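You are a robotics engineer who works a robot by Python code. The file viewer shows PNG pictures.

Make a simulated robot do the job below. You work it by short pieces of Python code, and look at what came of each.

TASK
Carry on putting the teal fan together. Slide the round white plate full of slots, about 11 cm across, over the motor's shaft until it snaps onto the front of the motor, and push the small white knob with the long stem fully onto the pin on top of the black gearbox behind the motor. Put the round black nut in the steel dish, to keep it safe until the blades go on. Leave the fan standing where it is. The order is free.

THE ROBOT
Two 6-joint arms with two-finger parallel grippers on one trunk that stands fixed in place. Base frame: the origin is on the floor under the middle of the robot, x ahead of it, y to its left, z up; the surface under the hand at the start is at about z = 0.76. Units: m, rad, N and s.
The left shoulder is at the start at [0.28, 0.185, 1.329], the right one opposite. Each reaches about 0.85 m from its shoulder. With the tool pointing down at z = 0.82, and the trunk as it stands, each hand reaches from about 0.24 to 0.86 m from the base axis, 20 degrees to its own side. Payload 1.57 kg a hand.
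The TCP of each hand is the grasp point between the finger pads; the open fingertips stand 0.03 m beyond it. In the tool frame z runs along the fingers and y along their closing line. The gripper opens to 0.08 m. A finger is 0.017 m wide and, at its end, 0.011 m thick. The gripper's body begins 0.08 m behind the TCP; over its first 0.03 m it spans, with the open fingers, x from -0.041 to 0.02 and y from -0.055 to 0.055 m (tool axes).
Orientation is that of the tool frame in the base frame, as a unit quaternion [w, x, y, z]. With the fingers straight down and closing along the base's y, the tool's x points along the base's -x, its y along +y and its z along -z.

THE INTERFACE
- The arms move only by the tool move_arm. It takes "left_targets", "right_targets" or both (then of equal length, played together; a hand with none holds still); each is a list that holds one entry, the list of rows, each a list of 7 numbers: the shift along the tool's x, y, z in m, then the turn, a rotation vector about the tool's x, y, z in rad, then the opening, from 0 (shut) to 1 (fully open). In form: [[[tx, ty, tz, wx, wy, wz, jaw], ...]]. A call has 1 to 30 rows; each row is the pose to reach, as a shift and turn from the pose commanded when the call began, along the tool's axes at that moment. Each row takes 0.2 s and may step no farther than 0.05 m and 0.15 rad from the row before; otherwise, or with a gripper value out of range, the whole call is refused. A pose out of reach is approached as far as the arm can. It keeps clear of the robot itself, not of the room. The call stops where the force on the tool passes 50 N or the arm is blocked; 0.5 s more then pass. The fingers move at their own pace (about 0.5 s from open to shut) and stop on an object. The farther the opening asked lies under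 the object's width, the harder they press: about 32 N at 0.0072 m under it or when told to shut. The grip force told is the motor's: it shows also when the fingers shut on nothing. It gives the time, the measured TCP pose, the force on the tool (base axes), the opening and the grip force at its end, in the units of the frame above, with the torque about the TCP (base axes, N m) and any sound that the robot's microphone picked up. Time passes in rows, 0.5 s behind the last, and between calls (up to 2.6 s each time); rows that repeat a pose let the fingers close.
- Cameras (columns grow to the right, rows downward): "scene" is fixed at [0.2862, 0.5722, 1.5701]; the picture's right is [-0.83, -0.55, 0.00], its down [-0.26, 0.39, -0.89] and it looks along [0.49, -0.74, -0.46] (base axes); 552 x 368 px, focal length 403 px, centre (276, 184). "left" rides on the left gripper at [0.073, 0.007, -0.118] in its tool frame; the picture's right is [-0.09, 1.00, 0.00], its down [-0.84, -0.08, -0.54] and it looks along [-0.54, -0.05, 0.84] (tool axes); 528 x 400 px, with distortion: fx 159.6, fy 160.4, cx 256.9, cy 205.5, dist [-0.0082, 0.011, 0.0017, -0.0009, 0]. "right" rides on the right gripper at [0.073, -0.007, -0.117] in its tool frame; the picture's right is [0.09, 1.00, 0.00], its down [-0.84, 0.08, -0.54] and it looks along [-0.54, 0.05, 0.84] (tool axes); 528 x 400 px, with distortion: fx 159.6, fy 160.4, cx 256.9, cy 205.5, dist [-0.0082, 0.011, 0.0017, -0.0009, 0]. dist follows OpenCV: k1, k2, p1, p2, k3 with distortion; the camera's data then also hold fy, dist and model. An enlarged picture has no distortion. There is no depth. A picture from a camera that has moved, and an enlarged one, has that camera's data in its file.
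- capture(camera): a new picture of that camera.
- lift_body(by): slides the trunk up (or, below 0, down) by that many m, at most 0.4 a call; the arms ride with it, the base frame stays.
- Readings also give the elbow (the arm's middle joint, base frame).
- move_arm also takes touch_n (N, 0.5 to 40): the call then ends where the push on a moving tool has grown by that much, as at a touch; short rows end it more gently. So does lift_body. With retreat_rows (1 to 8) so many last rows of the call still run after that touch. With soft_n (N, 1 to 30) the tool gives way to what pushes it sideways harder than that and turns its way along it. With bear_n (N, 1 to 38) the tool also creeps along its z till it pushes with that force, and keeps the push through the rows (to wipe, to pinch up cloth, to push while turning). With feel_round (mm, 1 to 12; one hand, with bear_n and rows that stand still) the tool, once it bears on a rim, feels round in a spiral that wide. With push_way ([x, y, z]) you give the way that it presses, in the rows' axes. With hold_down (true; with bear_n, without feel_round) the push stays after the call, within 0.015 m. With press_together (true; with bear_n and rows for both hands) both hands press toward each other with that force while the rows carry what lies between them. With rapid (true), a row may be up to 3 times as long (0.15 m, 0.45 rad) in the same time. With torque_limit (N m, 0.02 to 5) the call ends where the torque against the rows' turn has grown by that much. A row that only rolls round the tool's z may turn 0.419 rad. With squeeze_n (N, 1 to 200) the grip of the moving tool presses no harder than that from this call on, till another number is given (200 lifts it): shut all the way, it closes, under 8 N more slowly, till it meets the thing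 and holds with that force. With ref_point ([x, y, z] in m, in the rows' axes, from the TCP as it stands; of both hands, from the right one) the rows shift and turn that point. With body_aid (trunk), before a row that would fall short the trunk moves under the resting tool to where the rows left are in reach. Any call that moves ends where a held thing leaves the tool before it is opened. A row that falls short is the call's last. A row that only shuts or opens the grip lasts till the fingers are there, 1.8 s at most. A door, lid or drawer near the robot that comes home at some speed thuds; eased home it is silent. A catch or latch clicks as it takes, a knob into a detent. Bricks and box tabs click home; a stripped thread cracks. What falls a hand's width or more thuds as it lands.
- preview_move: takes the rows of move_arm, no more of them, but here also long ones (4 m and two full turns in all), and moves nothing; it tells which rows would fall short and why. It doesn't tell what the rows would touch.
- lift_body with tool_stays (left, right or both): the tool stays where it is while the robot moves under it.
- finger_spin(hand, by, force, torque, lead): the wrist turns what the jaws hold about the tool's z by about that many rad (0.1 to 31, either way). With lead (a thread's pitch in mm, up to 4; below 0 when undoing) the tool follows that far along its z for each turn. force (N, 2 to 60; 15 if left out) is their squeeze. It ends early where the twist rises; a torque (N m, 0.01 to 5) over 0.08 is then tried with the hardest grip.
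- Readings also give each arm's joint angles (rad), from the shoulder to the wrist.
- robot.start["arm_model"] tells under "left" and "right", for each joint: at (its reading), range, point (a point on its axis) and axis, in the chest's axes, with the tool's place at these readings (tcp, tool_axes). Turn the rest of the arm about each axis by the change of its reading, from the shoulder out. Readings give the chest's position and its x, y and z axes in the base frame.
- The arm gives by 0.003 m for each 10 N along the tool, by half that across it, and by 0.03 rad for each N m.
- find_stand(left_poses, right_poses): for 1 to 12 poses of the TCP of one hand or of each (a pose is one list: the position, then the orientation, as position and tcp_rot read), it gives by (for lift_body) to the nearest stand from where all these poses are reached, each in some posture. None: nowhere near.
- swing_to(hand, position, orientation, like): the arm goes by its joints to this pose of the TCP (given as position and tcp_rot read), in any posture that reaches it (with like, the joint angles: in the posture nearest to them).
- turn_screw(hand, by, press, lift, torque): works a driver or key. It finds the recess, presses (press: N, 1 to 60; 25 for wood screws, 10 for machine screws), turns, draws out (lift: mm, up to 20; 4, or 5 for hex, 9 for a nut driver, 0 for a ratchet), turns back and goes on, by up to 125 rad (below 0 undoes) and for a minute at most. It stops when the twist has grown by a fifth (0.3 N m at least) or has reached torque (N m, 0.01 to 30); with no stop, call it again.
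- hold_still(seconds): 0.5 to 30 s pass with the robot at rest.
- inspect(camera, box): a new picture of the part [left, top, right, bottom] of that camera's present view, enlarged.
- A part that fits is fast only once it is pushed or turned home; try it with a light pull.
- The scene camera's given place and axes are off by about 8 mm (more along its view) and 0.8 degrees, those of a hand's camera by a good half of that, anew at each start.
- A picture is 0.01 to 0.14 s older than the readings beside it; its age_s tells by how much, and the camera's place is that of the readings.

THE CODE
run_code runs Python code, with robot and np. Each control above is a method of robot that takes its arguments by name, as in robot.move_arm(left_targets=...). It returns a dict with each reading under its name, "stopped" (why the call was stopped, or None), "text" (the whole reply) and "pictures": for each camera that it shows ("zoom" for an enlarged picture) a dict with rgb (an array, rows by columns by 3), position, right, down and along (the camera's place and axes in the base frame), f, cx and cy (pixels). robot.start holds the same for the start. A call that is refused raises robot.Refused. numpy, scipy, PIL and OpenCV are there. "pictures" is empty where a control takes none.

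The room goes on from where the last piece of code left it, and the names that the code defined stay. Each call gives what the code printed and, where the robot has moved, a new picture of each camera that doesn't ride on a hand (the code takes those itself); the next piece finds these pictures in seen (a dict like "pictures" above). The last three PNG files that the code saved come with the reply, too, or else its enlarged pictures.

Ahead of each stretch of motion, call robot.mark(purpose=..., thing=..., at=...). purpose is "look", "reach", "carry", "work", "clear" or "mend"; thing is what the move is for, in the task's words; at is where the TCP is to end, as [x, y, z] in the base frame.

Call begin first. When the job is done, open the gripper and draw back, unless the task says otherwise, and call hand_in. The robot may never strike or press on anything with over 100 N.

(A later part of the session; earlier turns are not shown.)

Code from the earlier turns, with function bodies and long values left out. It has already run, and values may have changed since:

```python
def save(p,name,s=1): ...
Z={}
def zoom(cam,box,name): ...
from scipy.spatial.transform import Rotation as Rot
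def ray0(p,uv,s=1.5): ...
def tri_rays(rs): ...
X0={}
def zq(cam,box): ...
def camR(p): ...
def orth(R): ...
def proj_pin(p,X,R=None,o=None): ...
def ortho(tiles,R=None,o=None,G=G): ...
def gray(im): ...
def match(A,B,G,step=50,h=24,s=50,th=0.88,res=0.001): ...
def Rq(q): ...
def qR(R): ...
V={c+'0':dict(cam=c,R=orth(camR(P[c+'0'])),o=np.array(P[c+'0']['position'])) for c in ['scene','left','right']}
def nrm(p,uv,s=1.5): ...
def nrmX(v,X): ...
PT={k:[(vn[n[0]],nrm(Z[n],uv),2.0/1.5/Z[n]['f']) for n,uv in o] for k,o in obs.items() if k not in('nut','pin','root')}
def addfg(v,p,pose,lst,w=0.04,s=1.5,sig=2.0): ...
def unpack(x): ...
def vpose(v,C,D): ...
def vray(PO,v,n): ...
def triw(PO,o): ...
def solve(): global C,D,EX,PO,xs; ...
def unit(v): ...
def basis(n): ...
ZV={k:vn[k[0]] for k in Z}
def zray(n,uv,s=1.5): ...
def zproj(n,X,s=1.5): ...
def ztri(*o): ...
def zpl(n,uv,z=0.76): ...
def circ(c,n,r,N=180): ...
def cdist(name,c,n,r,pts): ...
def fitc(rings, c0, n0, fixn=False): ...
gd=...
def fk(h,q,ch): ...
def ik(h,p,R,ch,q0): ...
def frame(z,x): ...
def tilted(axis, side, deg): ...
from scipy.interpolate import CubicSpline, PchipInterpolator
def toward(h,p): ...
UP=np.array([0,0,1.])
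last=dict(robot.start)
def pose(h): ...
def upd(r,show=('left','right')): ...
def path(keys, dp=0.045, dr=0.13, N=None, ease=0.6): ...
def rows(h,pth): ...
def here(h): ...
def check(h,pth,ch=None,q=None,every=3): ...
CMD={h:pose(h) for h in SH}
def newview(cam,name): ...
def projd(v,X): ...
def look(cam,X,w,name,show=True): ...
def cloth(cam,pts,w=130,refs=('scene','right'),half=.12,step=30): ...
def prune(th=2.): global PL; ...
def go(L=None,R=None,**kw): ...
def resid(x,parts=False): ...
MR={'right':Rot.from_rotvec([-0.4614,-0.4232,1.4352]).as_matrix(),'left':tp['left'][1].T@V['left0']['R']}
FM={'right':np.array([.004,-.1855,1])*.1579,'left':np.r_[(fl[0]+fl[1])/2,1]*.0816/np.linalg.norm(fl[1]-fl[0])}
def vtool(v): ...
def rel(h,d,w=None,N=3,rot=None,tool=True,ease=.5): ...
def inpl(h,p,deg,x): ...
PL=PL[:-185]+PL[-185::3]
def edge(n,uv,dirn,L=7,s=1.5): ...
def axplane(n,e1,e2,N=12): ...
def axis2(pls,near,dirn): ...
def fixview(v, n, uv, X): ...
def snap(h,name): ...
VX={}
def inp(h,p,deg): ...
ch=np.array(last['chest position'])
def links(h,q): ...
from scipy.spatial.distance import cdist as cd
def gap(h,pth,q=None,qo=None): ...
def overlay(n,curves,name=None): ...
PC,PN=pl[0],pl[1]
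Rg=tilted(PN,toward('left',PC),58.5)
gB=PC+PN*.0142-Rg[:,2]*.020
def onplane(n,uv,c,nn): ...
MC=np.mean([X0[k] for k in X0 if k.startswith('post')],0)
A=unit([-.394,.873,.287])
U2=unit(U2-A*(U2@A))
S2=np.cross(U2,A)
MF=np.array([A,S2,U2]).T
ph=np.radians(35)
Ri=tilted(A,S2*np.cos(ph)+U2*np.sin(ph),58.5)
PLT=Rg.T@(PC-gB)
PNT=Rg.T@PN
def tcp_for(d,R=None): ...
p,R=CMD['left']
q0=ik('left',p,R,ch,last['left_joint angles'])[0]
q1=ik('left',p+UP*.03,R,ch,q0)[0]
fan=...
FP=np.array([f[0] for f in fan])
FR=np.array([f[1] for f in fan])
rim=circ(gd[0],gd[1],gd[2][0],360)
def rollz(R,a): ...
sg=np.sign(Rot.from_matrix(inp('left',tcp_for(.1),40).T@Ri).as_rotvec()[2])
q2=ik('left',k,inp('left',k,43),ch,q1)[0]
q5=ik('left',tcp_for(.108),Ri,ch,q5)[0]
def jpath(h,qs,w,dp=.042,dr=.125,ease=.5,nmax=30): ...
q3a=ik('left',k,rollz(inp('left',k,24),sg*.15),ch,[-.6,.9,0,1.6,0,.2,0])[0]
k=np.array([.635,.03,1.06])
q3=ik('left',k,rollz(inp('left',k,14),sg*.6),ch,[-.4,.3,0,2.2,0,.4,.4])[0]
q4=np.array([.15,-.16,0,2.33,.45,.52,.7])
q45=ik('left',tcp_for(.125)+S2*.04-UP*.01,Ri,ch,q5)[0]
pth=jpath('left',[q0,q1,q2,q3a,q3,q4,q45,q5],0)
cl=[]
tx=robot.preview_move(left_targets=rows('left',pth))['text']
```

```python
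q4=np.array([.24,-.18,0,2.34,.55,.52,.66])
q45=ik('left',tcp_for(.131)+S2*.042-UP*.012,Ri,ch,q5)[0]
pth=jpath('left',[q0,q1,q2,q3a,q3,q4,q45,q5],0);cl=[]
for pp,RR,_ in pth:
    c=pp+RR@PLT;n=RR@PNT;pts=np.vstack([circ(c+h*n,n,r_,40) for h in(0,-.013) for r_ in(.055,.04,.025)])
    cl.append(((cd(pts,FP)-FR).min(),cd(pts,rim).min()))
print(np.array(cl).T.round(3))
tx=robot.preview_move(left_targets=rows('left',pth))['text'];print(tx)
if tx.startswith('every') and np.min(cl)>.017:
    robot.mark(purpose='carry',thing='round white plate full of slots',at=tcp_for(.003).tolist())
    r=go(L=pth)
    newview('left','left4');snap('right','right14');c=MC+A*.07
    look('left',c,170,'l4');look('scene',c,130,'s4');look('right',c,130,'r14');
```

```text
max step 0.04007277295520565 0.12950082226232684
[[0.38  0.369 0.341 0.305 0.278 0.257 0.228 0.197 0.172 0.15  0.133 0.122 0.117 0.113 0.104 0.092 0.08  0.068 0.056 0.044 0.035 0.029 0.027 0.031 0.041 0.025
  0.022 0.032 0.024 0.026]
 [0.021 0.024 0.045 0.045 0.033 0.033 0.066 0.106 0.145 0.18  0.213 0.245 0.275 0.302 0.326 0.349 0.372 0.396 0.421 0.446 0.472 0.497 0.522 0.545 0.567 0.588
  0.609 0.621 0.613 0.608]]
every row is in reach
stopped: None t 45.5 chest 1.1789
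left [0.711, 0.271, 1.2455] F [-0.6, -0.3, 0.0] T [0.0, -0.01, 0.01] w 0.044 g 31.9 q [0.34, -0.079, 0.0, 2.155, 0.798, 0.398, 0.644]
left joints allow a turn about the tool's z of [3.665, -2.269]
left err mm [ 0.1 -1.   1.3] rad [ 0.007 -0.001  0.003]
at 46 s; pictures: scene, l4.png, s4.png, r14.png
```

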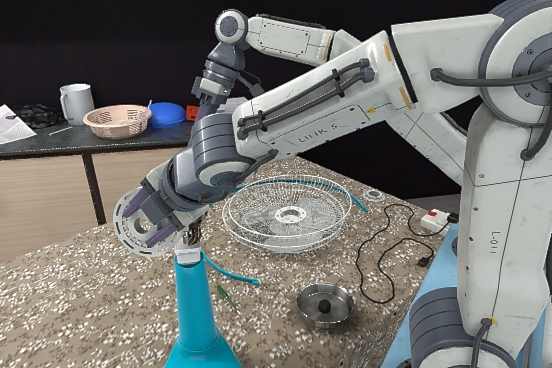

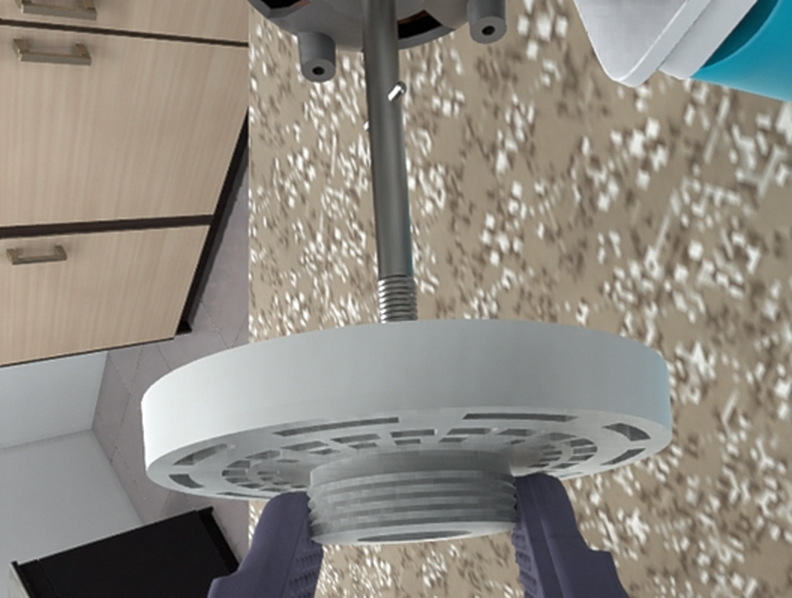

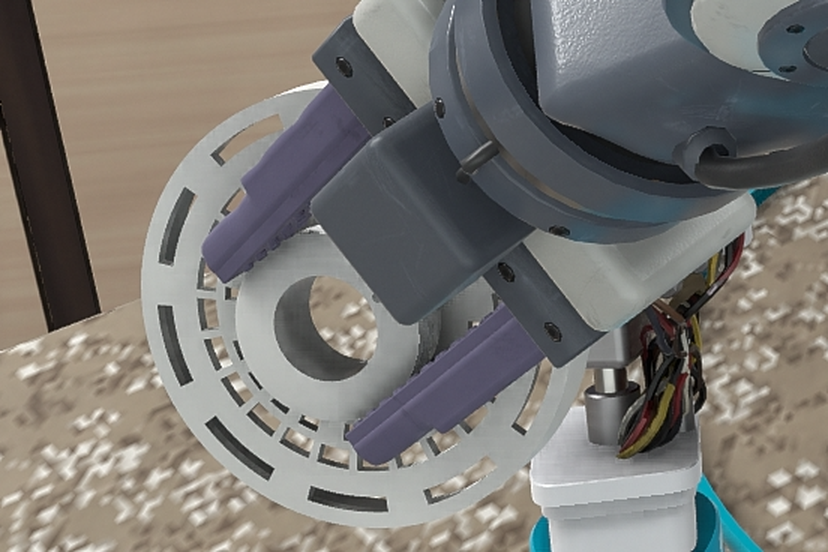

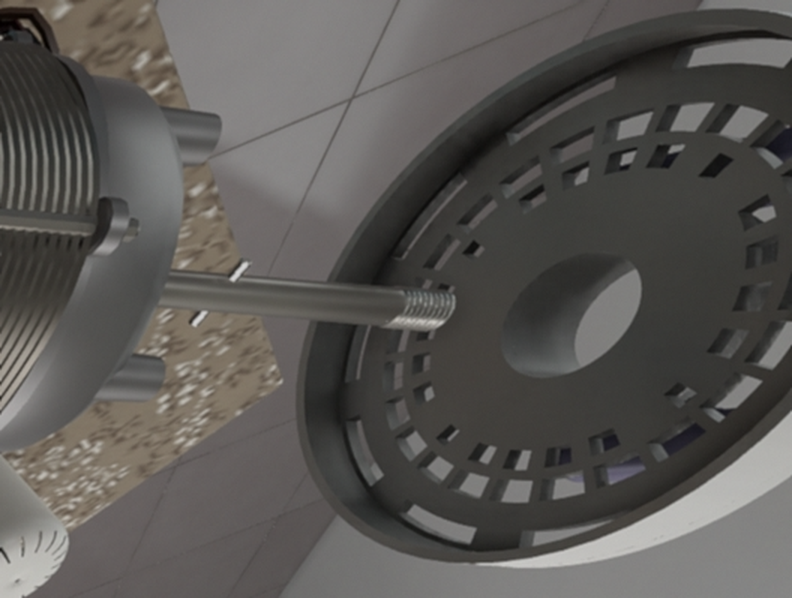

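```python
V['right14']=VX['right14'];keep={k:PO[k] for k in PO if k not in V}
n0=len(PL);cloth('left',[(1.1,.2,.76),(.95,.35,.76),(1.0,0,.76),(.85,.5,.76)],w=90);cloth('right',[(1.0,0,.76),(.85,.5,.76),(1.2,-.15,.76)],w=100);PL=PL[:n0]+PL[n0::3]
def addpt(k,n,uv,s=2): PT[k].append((ZV[n],nrm(Z[n],uv),s/1.5/Z[n]['f']))
addpt('post_far','l4',(318,70));addpt('post_bot','l4',(488,30));addpt('tip','r14',(448,309),3);addpt('bolt','r14',(135,229),3)
solve();prune();PO.update(keep);print(D['left4'],D['right14'])
for k in PT:X0[k]=triw(PO,PT[k])
MC=np.mean([X0[k] for k in X0 if k.startswith('post')],0);PIN=X0['pin']
sx,sd_,sw=axis2([axplane('r6_mot',((345,279),(630,299)),((335,322),(615,343))),axplane('r_motor',((455,329),(715,316)),((455,353),(715,341))),axplane('l_motor',((535,317),(665,291)),((520,353),(670,327))),axplane('l4',((368,140),(377,270)),((404,110),(413,270)))],X0['tip'],A)
print('shaft',(sx-MC)@MF,sd_@MF,(X0['tip']-MC)@MF)
HP=[(.055,0,{'l4':[(146,470),(672,432),(400,406),(220,497),(620,468),(250,425),(550,403)],'s4':[(141,280),(380,528),(200,442),(175,165),(280,505),(480,508)]}),
(.0229,.0143,{'s4':[(236,310),(270,388),(320,415),(260,252)],'l4':[(410,521),(415,545)]}),
(.0128,.0143,{'s4':[(274,322),(330,381),(378,335),(320,275)],'l4':[(355,537),(472,531)]}),
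(.055,-.013,{'l4':[(430,320),(300,329),(560,326),(200,357),(640,345)],'r14':[(297,410),(480,562),(680,11),(450,116),(345,510),(560,50)]}),
(.0128,-.003,{'r14':[(502,340),(600,253),(540,378),(535,280)]})]
hp=fitc(HP,MC+A*.108,A);print(hp,(hp[0]-MC)@MF,hp[1]@MF)
pv,Rv=vtool('left4');print((hp[0]-pv)@Rv,hp[1]@Rv,pv-CMD['left'][0])
cv_=[circ(hp[0]+h*hp[1],hp[1],r_,60) for r_,h in zip(hp[2],hp[3])]+[MC+np.outer(np.linspace(0,.125,26),A)]
for n in('l4','s4','r14'):overlay(n,cv_)
```

```text
new matches 86
new matches 118
scene [-0.0007  0.0064 -0.011  -0.0017  0.0061 -0.0042] +- [0.0009 0.0008 0.0008 0.0004 0.0011 0.0006]
left [ 0.0006  0.0027 -0.0088 -0.0011  0.0018 -0.0088] +- [0.0006 0.0008 0.0009 0.002  0.002  0.0019]
right [-0.0001  0.0044  0.0004 -0.0021  0.004   0.0059] +- [0.0006 0.0007 0.0008 0.0014 0.0017 0.0015]
ex [ 0.0011 -0.0003  0.0007  0.0003 -0.     -0.    ] [0.001  0.0004 0.0004 0.0008]
[0.26, 0.13, 0.16, 0.32] [2.19, 1.92, 0.98, 0.9]
[-0.0004 -0.0003 -0.0002 -0.0007  0.0017 -0.0006] [-0.0002 -0.0012  0.0006  0.0022  0.0005  0.0021]
shaft [ 0.0776 -0.0003 -0.0001] [ 0.9999 -0.009  -0.0048] [0.0776 0.0006 0.0007]
(array([0.7298, 0.2566, 1.2273]), array([-0.3975,  0.8686,  0.2958]), array([0.0552, 0.0227, 0.013 , 0.0548, 0.013 ]), array([-0.    ,  0.014 ,  0.0149, -0.0125, -0.0025]), 2.5506974632854877) [0.1068 0.0021 0.0014] [0.9999 0.0059 0.0086]
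[ 0.0131 -0.0008  0.0287] [-0.8508 -0.0052 -0.5255] [-0.003  -0.0003 -0.0003]
at 46 s; pictures: l4.png, s4.png, r14.png
```

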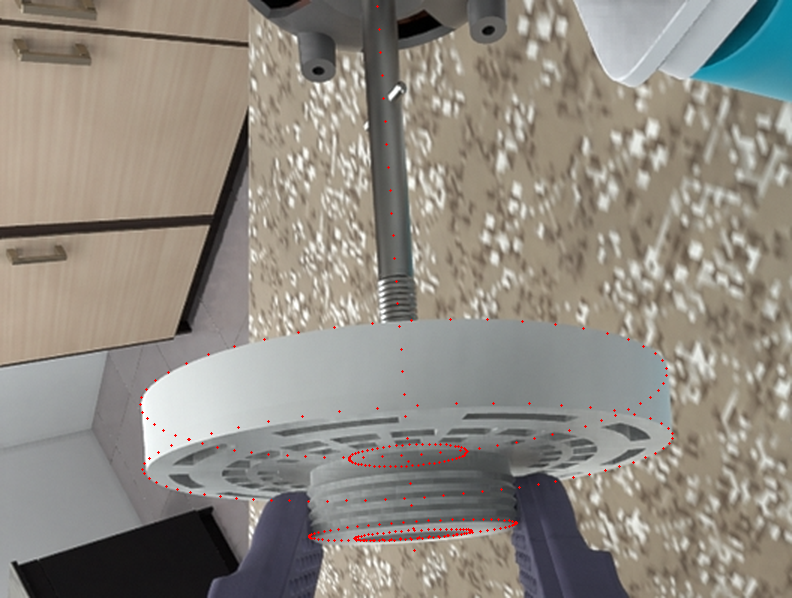

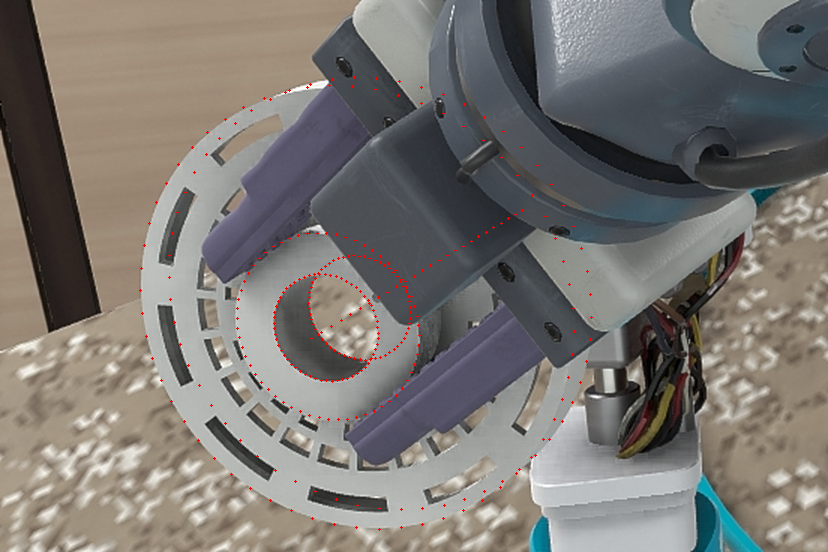

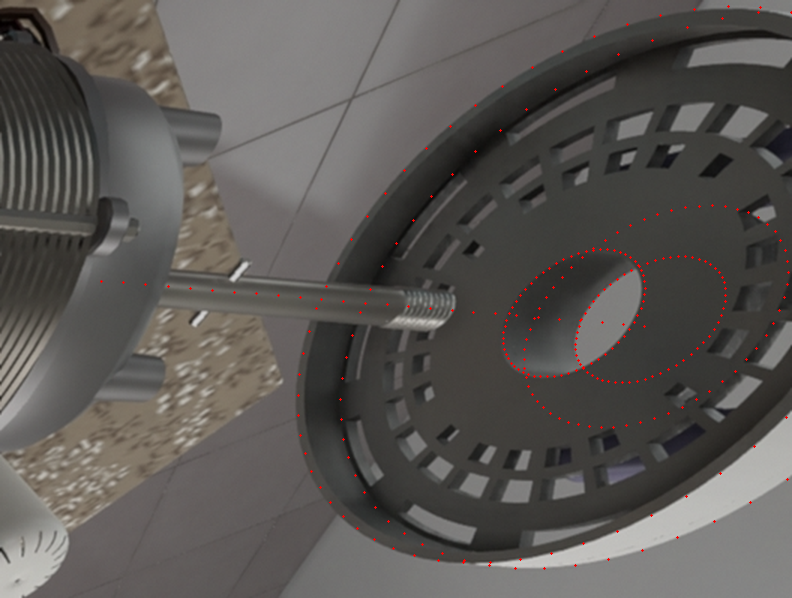

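```python
print('post',zproj('r13_gb',PIN+MF@[-.033,0,-.040]),'flange',zproj('r13_gb',np.array([PIN+MF@[-.021,s,-.016] for s in(-.021,.021)])))
off=(hp[0]-MC)@MF
p,R=CMD['left'];R2=Rot.from_rotvec(np.cross(hp[1],A)).as_matrix()@R;c=p-MF@[0,off[1],off[2]]+R@PLT-R2@PLT
ds=[.003,.009,.018,.029,.041,.053,.064,.073,.080,.086,.091,.095,.097]
Lp=[(c-A*d,R2,0) for d in ds]
pr,Rr=vtool('right14');tip=pr+Rr[:,2]*.03;print((tip-PIN)@MF,Rr[:,1]@MF)
sh=PIN+MF@[-.042,0,-.026]-tip;p,R=CMD['right']
Rp_=path([(p,R,0),(p+A*(sh@A)*.85+U2*(sh@U2)*.15,R,0),(p+sh,R,0)],N=len(ds))
tx=robot.preview_move(left_targets=rows('left',Lp),right_targets=rows('right',Rp_))['text'];print(tx)
if tx.startswith('every'):
    robot.mark(purpose='work',thing='round white plate full of slots',at=(c-A*.104).tolist())
    r=go(L=Lp,R=Rp_,touch_n=4)
    snap('left','left5');snap('right','right15')
    look('left',MC,170,'l5');look('scene',MC+A*.03,110,'s5');look('right',PIN-U2*.02,130,'r15');
```

```text
post [238.7944 226.5332] flange [[284.614  386.3733]
 [299.7604 200.7283]]
[-0.0193 -0.0027  0.0467] [ 0.9999 -0.0142  0.0008]
every row is in reach
stopped: None t 50.4 chest 1.1789
left [0.7498, 0.1886, 1.2165] F [0.1, -0.6, -0.3] T [0.03, -0.01, -0.01] w 0.044 g 32.3 q [0.044, 0.03, 0.0, 2.147, 0.503, 0.166, 1.115]
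right [0.8366, 0.0076, 1.1893] F [0.2, 0.8, -0.9] T [-0.01, 0.01, 0.01] w 0.0001 g 24.9 q [-0.206, 0.672, 0.0, 1.091, 0.374, 1.129, -0.271]
left joints allow a turn about the tool's z of [4.189, -1.92]
right joints allow a turn about the tool's z of [3.142, -2.618]
left err mm [-1.   0.8  0.6] rad [-0.    -0.004 -0.002]
right err mm [ 0.4 -0.1  1.1] rad [ 0.     0.    -0.002]
at 50 s; pictures: scene, l5.png, s5.png, r15.png
```

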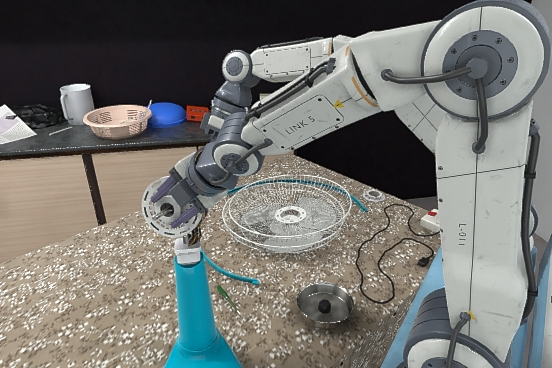

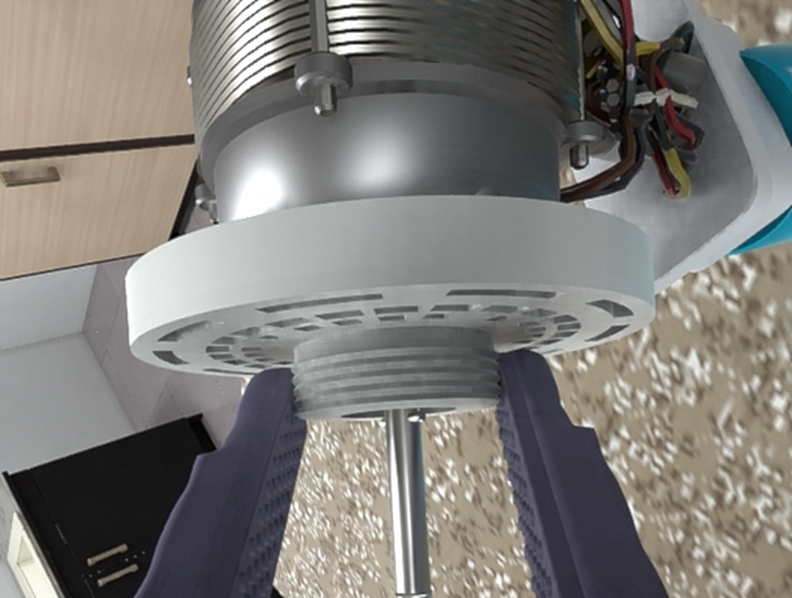

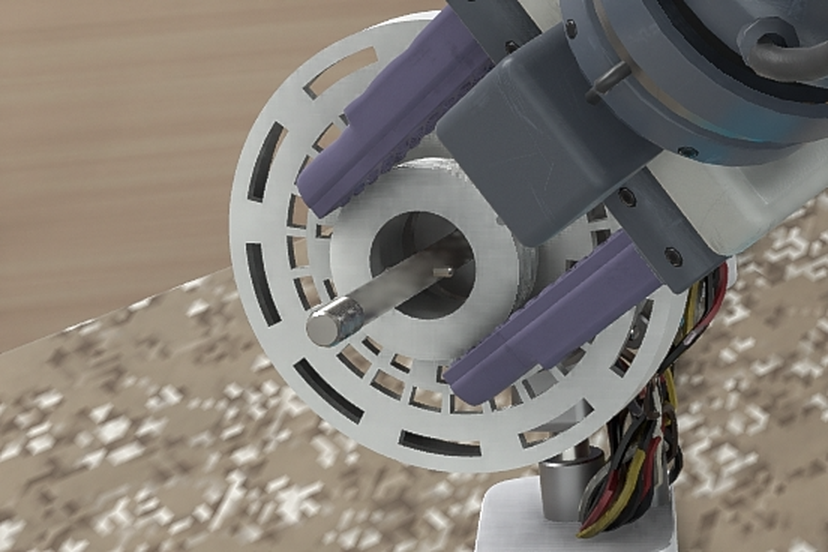

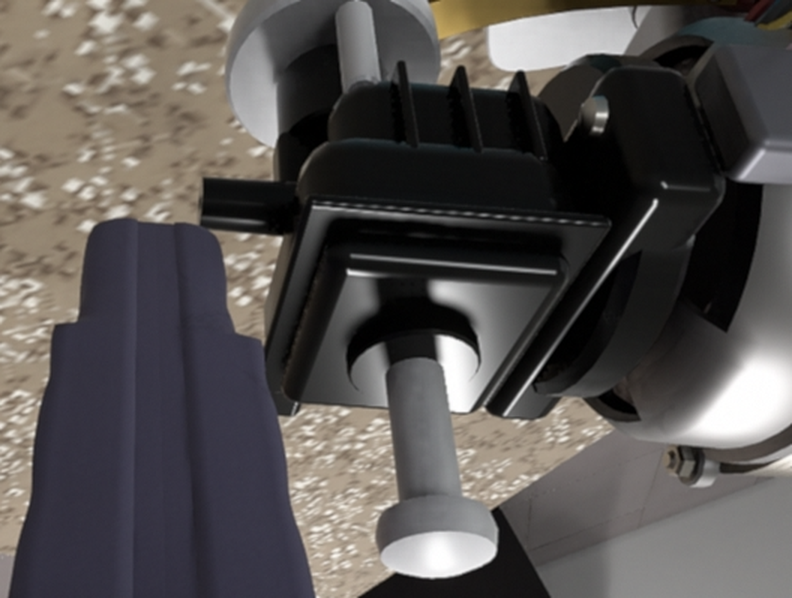

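```python
print(fixview('left5','l5',(325,111),X0['bolt']))
HP5=[(.055,0,{'l5':[(130,347),(656,309),(384,283),(204,374),(604,345),(234,302),(534,280)],'s5':[(229,225),(470,473),(290,388),(262,110),(370,451),(570,451)]}),
(.0229,.0143,{'s5':[(330,252),(364,326),(420,359)],'l5':[(394,398),(399,422)]}),
(.0128,.0143,{'s5':[(370,260),(426,319),(476,270),(420,211)],'l5':[(339,414),(456,408)]}),
(.055,-.013,{'l5':[(414,196),(284,205),(544,202),(184,233),(624,221)]})]
h5=fitc(HP5,MC+A*.01,A);print(h5,(h5[0]-MC)@MF,h5[1]@MF)
print('tip',zproj('s5',X0['tip']))
p,R=CMD['right']
robot.mark(purpose='reach',thing='black gearbox, to steady the fan',at=(p+A*.009).tolist())
r=go(R=[(p+A*d,R,0) for d in(.003,.0055,.007,.008,.009,.010,.011,.012,.013)],touch_n=2)
print(np.array(last['right_wrist_force'])@MF,(CMD['right'][0]-p)@MF)
snap('right','right16');look('right',PIN-U2*.02,130,'r16');look('scene',MC+A*.03,110,'s6');
```

```text
[ 0.0001 -0.0002  0.0001]
(array([0.7697, 0.1729, 1.1991]), array([-0.3929,  0.8702,  0.2972]), array([0.0549, 0.0229, 0.0129, 0.0546]), array([-0.    ,  0.014 ,  0.0148, -0.0126]), 1.6208566106732512) [0.0099 0.0001 0.0011] [0.9999 0.0013 0.0106]
tip [323.2765 328.2226]
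stopped: None t 52.7 chest 1.1789
right [0.8308, 0.0187, 1.1922] F [0.4, -1.4, 0.0] T [0.01, 0.0, -0.05] w 0.0001 g 25.3 q [-0.23, 0.663, 0.0, 1.093, 0.367, 1.126, -0.246]
right joints allow a turn about the tool's z of [3.142, -2.618]
right err mm [-0.7 -0.3 -0.8] rad [-0.    -0.     0.002]
[-1.38    0.2528  0.3896] [ 0.0128  0.0006 -0.0009]
at 53 s; pictures: scene, r16.png, s6.png
```

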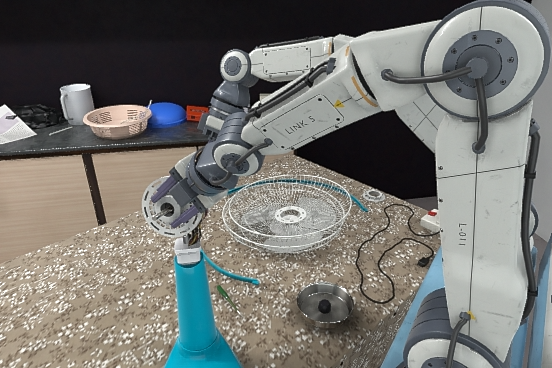

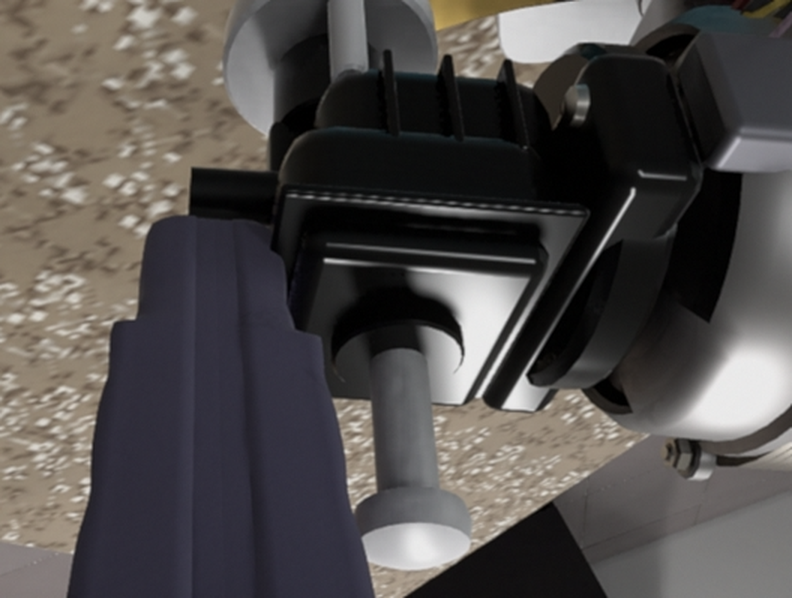

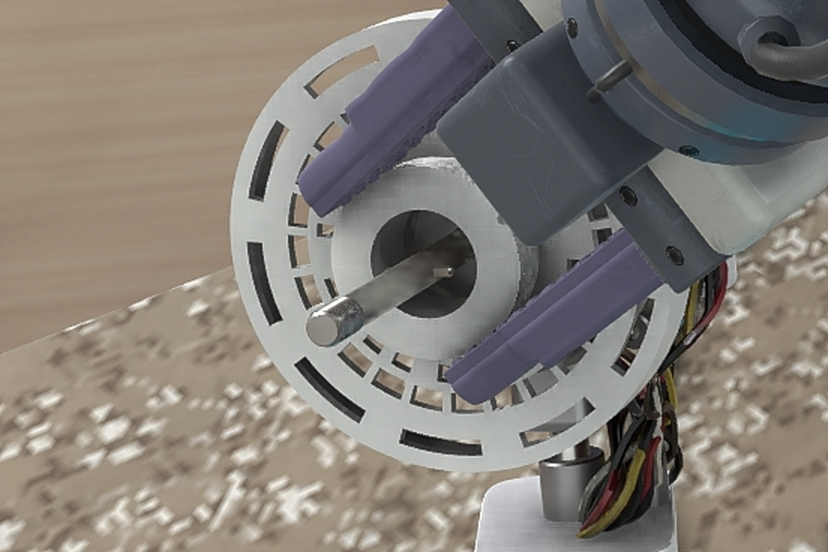

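```python
p,R=CMD['left'];c=p-U2*.001
robot.mark(purpose='work',thing='round white plate full of slots',at=(c-A*.007).tolist())
r=go(L=[(c-A*d,R,0) for d in(.002,.004,.0055,.007,.008,.009,.010,.011)],touch_n=10)
print(np.array(last['left_wrist_force'])@MF,np.array(last['right_wrist_force'])@MF,(CMD['left'][0]-p)@MF)
snap('left','left6');look('left',MC,170,'l6');look('scene',MC+A*.03,110,'s7');
```

```text
stopped: None t 54.6 chest 1.1789
left [0.7522, 0.1821, 1.2127] F [-2.8, 6.0, 1.3] T [0.19, 0.07, -0.02] w 0.044 g 32.8 q [0.019, 0.044, 0.0, 2.142, 0.398, 0.15, 1.23]
left joints allow a turn about the tool's z of [4.363, -1.745]
heard snap
left err mm [-1.7  3.2  0.3] rad [0.007 0.001 0.002]
[ 6.7152  0.0161 -0.6602] [-3.5315 -0.8314  2.1994] [-0.0074  0.0002 -0.0018]
at 55 s; pictures: scene, l6.png, s7.png
```

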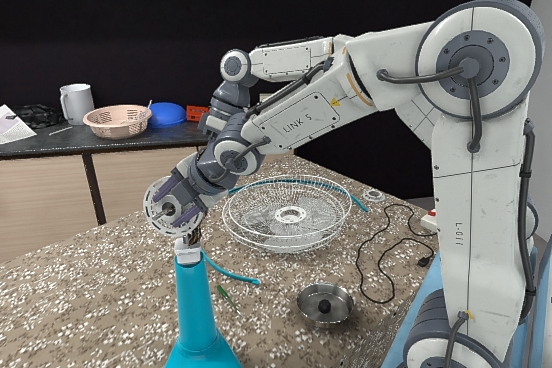

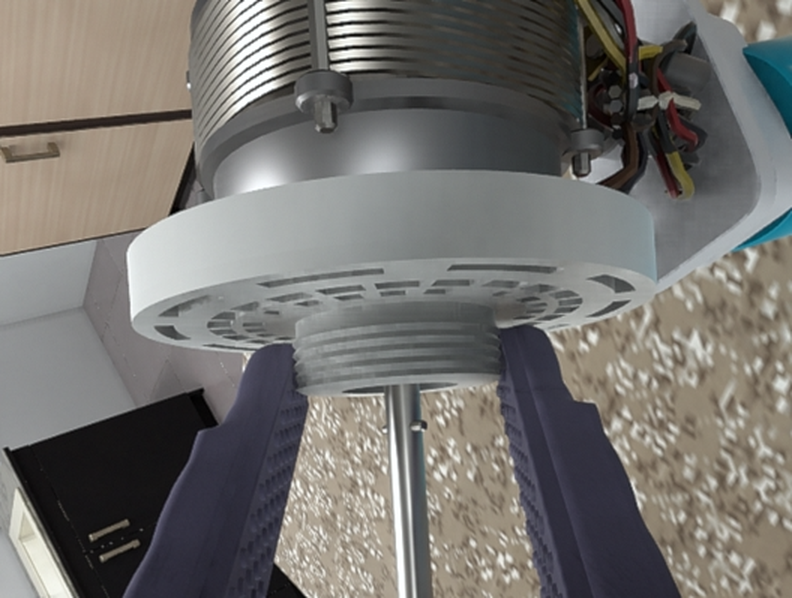

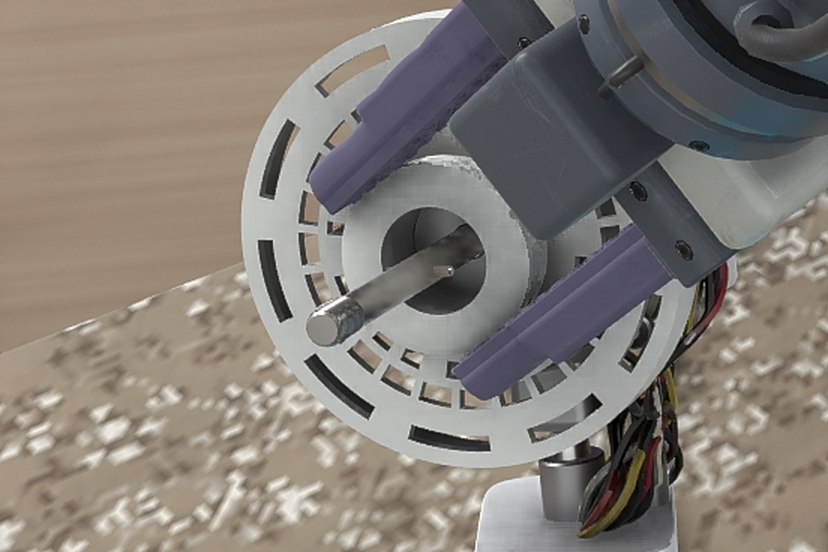

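```python
p=CMD['left'][0]
r=go(L=rel('left',A*.0053,N=3,tool=False,ease=0))
print(np.array(last['left_wrist_force'])@MF,np.array(last['right_wrist_force'])@MF,(CMD['left'][0]-p)@MF)
snap('left','left7');look('left',MC,170,'l7');look('scene',MC+A*.03,110,'s8');
```

```text
stopped: None t 55.6 chest 1.1787
left [0.7521, 0.1823, 1.2126] F [-0.6, -1.5, -3.6] T [0.07, -0.01, 0.05] w 0.044 g 31.9 q [0.024, 0.042, 0.0, 2.142, 0.438, 0.152, 1.189]
left joints allow a turn about the tool's z of [4.189, -1.92]
left err mm [ 2.  -4.4 -1.6] rad [-0.002  0.    -0.002]
[-2.1066  0.8358 -3.2301] [-2.5026  0.219   1.4659] [ 0.0002 -0.     -0.0002]
at 56 s; pictures: scene, l7.png, s8.png
```

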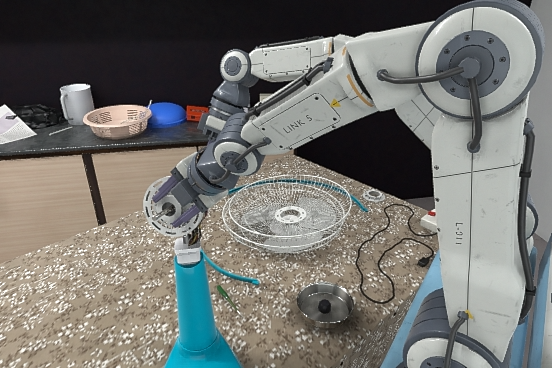

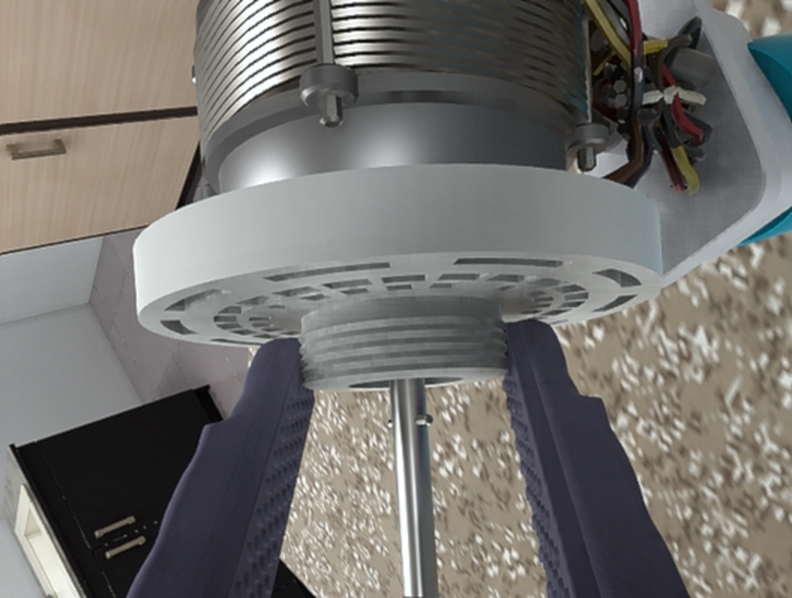

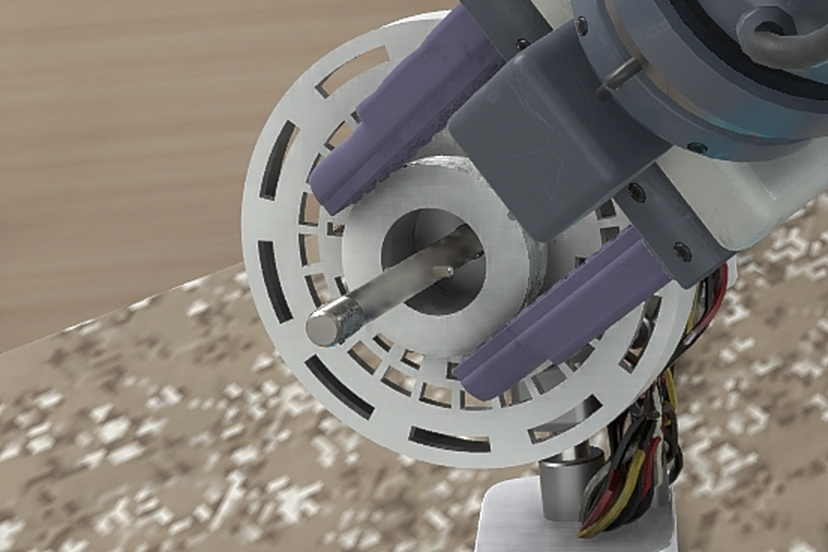

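```python
p,R=CMD['left'];c=p-A*.001-U2*.001;e=c-R[:,2]*.085+A*.015
pr,Rr=CMD['right'];er=pr-A*.10+U2*.04+S2*.03
Lp=[(c,R,0),(c,R,.06)]+path([(c,R,.06),(e,R,.08)],N=7)
Rp_=[(pr-A*.001,Rr,0),(pr-A*.004,Rr,0)]+path([(pr-A*.004,Rr,0),(pr-A*.035+U2*.005,Rr,0),(er,Rr,.08)],N=7)
tx=robot.preview_move(left_targets=rows('left',Lp),right_targets=rows('right',Rp_))['text'];print(tx)
if tx.startswith('every'):
    robot.mark(purpose='clear',thing='teal fan',at=e.tolist())
    r=go(L=Lp,R=Rp_)
    snap('left','left8');snap('right','right17');look('left',MC,130,'l8');look('scene',MC,110,'s9');look('right',PIN+A*.04,130,'r17')
    print(zproj('s9',X0['tip']))
```

```text
every row is in reach
stopped: None t 57.8 chest 1.1789
left [0.6821, 0.2002, 1.2754] F [0.2, 0.5, -0.5] T [-0.01, 0.0, -0.01] w 0.0795 g 0.1 q [0.11, -0.237, 0.0, 2.201, 0.358, 0.384, 1.234]
right [0.8498, -0.0905, 1.2044] F [0.7, 0.4, -0.7] T [0.0, -0.02, 0.03] w 0.0797 g 0.1 q [-0.019, 0.682, 0.0, 1.019, 0.405, 1.251, -0.426]
left joints allow a turn about the tool's z of [4.189, -1.745]
right joints allow a turn about the tool's z of [3.316, -2.443]
heard pop
left err mm [-2.1  1.5  1.9] rad [-0.008 -0.001 -0.   ]
right err mm [-1.9 -0.1 -0.2] rad [ 0.003  0.004 -0.007]
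[271.3765 359.7226]
at 58 s; pictures: scene, l8.png, s9.png, r17.png
```

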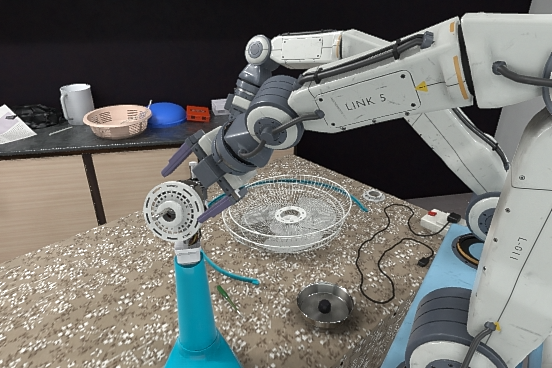

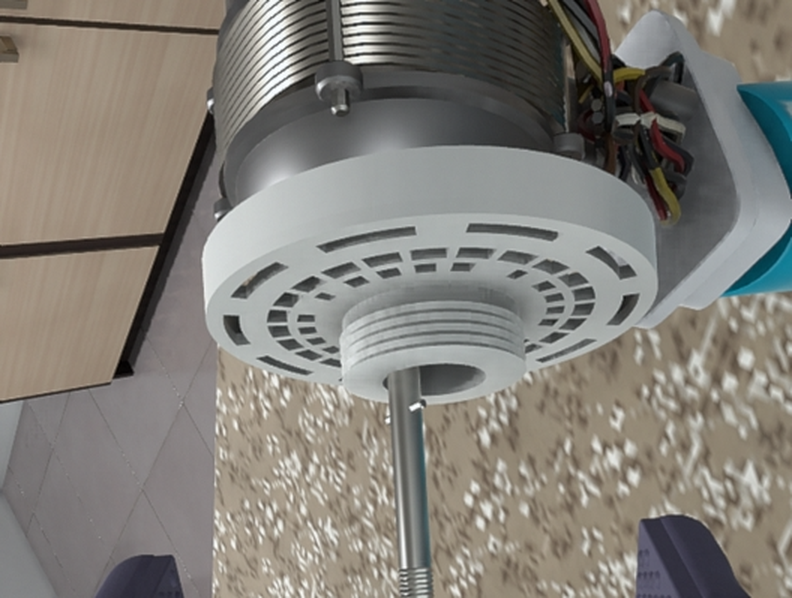

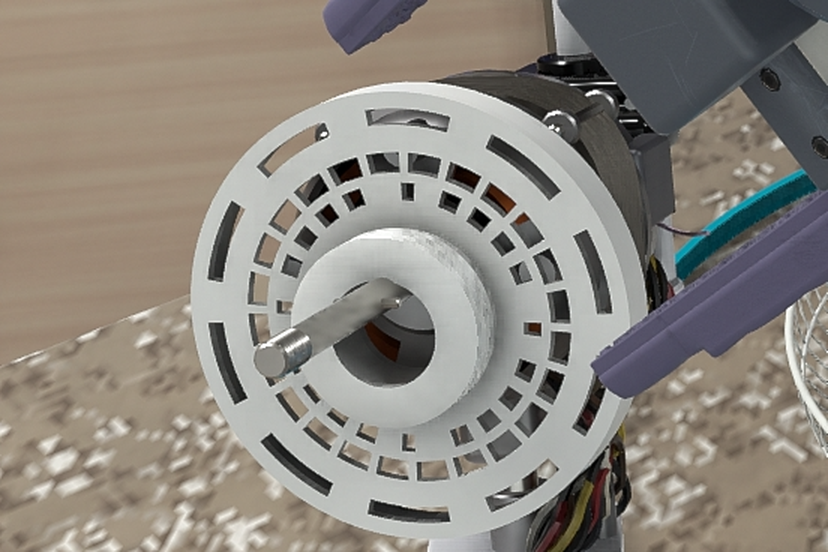

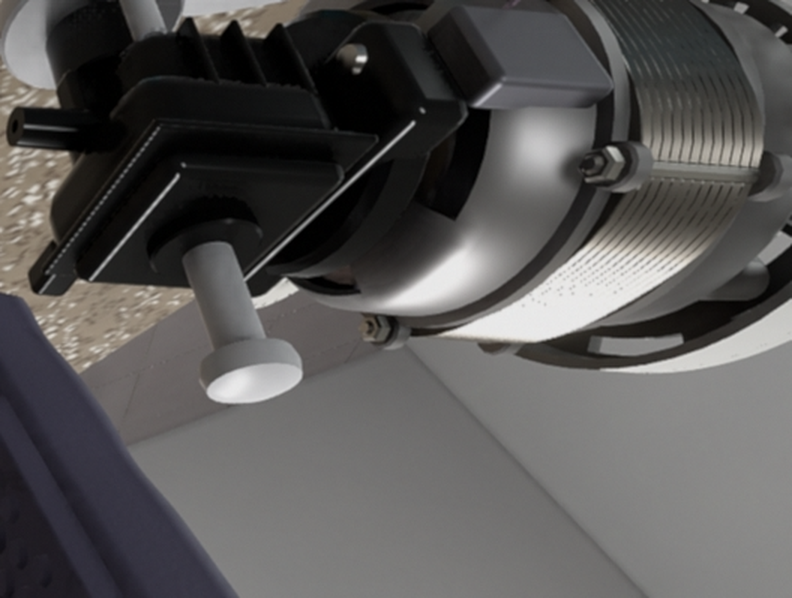

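```python
print(fixview('left8','l8',(341,110),X0['bolt']))
HP8=[(.055,0,{'l8':[(206,318),(658,280),(440,213),(260,368),(600,352),(300,232),(570,224)],'s9':[(191,290),(420,539),(250,458),(240,160),(330,516),(520,510),(632,330),(400,94),(560,160)]}),
(.0229,.0143,{'s9':[(292,290),(320,398),(390,427),(478,345),(385,240),(450,272)],'l8':[(342,381),(525,373),(435,353),(440,405)]}),
(.0128,.0143,{'s9':[(385,387),(436,340),(415,294),(345,365)],'l8':[(384,382),(487,377),(435,364),(440,394)]}),
(.055,-.013,{'l8':[(440,145),(300,168),(560,157),(230,211),(630,187)]})]
h8=fitc(HP8,MC-U2*.008,A);print(h8,(h8[0]-MC)@MF,h8[1]@MF)
cv_=[circ(h8[0]+h*h8[1],h8[1],r_,60) for r_,h in zip(h8[2],h8[3])]+[MC+np.outer(np.linspace(0,.08,17),A)]
for n in('l8','s9'):overlay(n,cv_)
look('scene',PIN+U2*.006,36,'s14_pin')
pv,Rv=vtool('left8');print(pv-CMD['left'][0],Rot.from_matrix(Rv@CMD['left'][1].T).as_rotvec())
for uv in[(380,192),(528,300)]:
    d=(onplane('s9',uv,h8[0],h8[1])-h8[0])@MF;print(np.degrees(np.arctan2(d[2],d[1])))
d=-Rv[:,2]@MF;print('phi',np.degrees(np.arctan2(d[2],d[1])))
```

```text
[ 0.0007 -0.0002  0.0008]
(array([0.7706, 0.17  , 1.1871]), array([-0.3896,  0.8678,  0.3084]), array([0.055 , 0.0229, 0.0128, 0.055 ]), array([ 0.    ,  0.0154,  0.0149, -0.0131]), 2.1659042315728287) [ 0.0036 -0.0006 -0.0094] [0.9997 0.0004 0.0224]
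[-0.0063 -0.0076  0.006 ] [ 0.1268 -0.0174 -0.116 ]
98.15935744989659
7.402083462772001
phi 33.96049146732324
at 58 s; pictures: l8.png, s9.png, s14_pin.png
```

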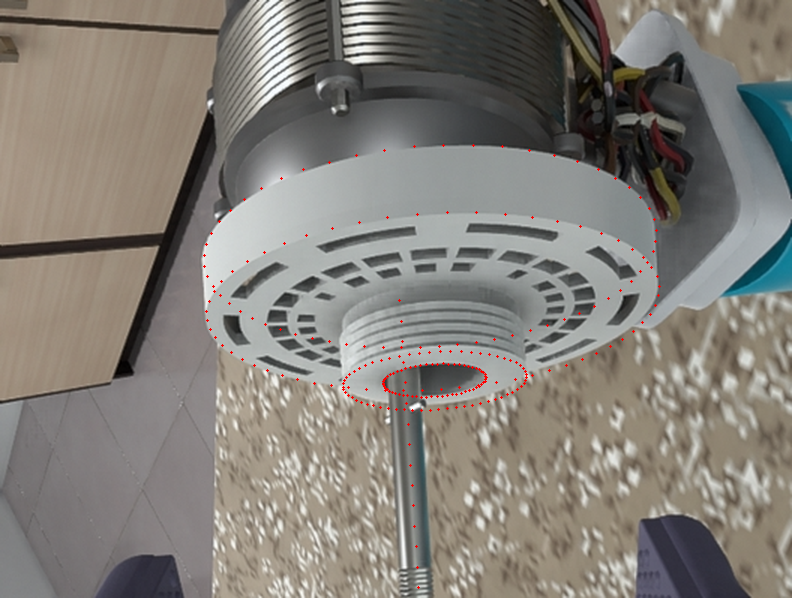

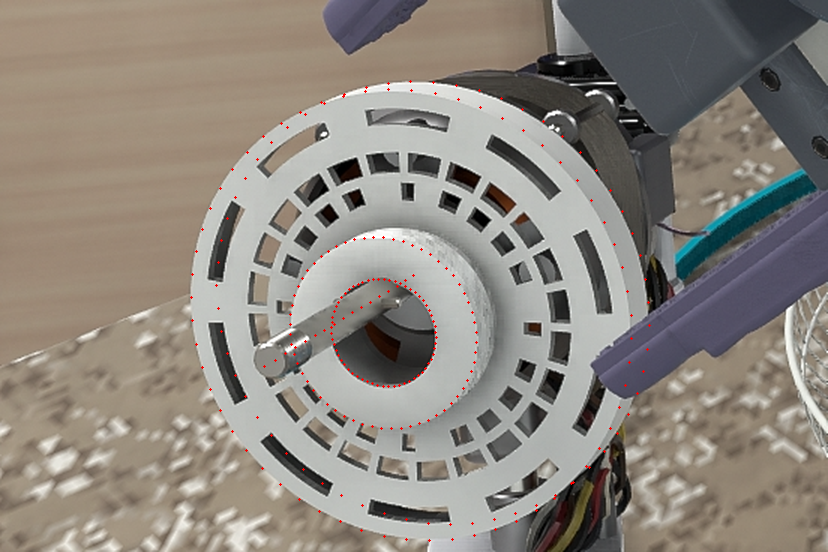

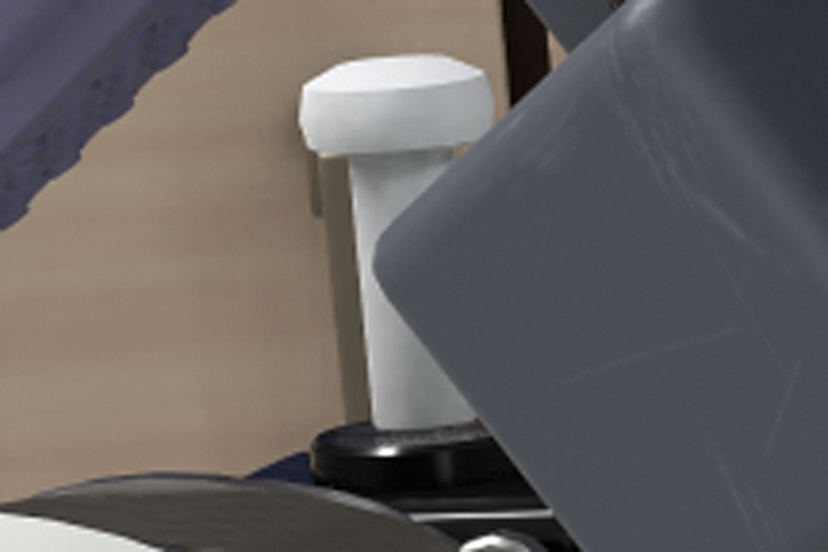

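```python
def vtool(v):
    h='left' if v.startswith('left') else 'right';Rc,oc=PO[v]
    Rt=Rc@(MR[h]@Rot.from_rotvec(C[h][3:]).as_matrix()).T
    return oc+Rc@FM[h]-Rt@np.array([.0081,0,.030]),Rt
pv,Rv=vtool('left8');print(pv-CMD['left'][0],Rot.from_matrix(Rv@CMD['left'][1].T).as_rotvec(),Rot.from_matrix(Rv@Ri.T).as_rotvec())
PLT=np.array([.0128,0,.0283]);g2=h8[0]-Ri@PLT
back=pr-A*.005;prn,Rrn=CMD['right']
CMD['left']=(pv,Rv)
Lp=path([here('left'),(g2-Ri[:,2]*.02+A*.003,Ri,.066),(g2,Ri,.06)],N=8)
Rp_=path([(prn,Rrn,.08),(pr-A*.045+U2*.008,Rrn,0),(back,Rrn,0)],N=8);Rp_=[(a,b,0) for a,b,_ in Rp_]
tx=robot.preview_move(left_targets=rows('left',Lp),right_targets=rows('right',Rp_))['text'];print(tx)
if tx.startswith('every'):
    robot.mark(purpose='mend',thing='round white plate full of slots',at=g2.tolist())
    r=go(L=Lp,R=Rp_,touch_n=4)
    snap('left','left9');snap('right','right18');look('left',MC,170,'l9');look('scene',MC,110,'s10');look('right',PIN-U2*.02,130,'r18')
```

```text
[-0.0008 -0.0003  0.0014] [ 0.0003 -0.0014 -0.0008] [-0.0046 -0.0087 -0.0057]
every row is in reach
stopped: None t 62.8 chest 1.1789
left [0.7522, 0.1832, 1.2058] F [-0.2, 0.5, -0.6] T [-0.01, 0.0, -0.01] w 0.0596 g 0.1 q [0.021, 0.054, 0.0, 2.155, 0.435, 0.129, 1.197]
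right [0.8346, 0.0155, 1.192] F [-0.6, 0.0, 0.1] T [-0.02, -0.02, -0.01] w 0.0 g 24.5 q [-0.222, 0.668, 0.0, 1.087, 0.37, 1.126, -0.25]
left joints allow a turn about the tool's z of [4.189, -1.92]
right joints allow a turn about the tool's z of [3.142, -2.618]
left err mm [ 2.4 -0.8  0.4] rad [0.007 0.001 0.006]
right err mm [1.9 1.2 1.2] rad [0. 0. 0.]
at 63 s; pictures: scene, l9.png, s10.png, r18.png
```

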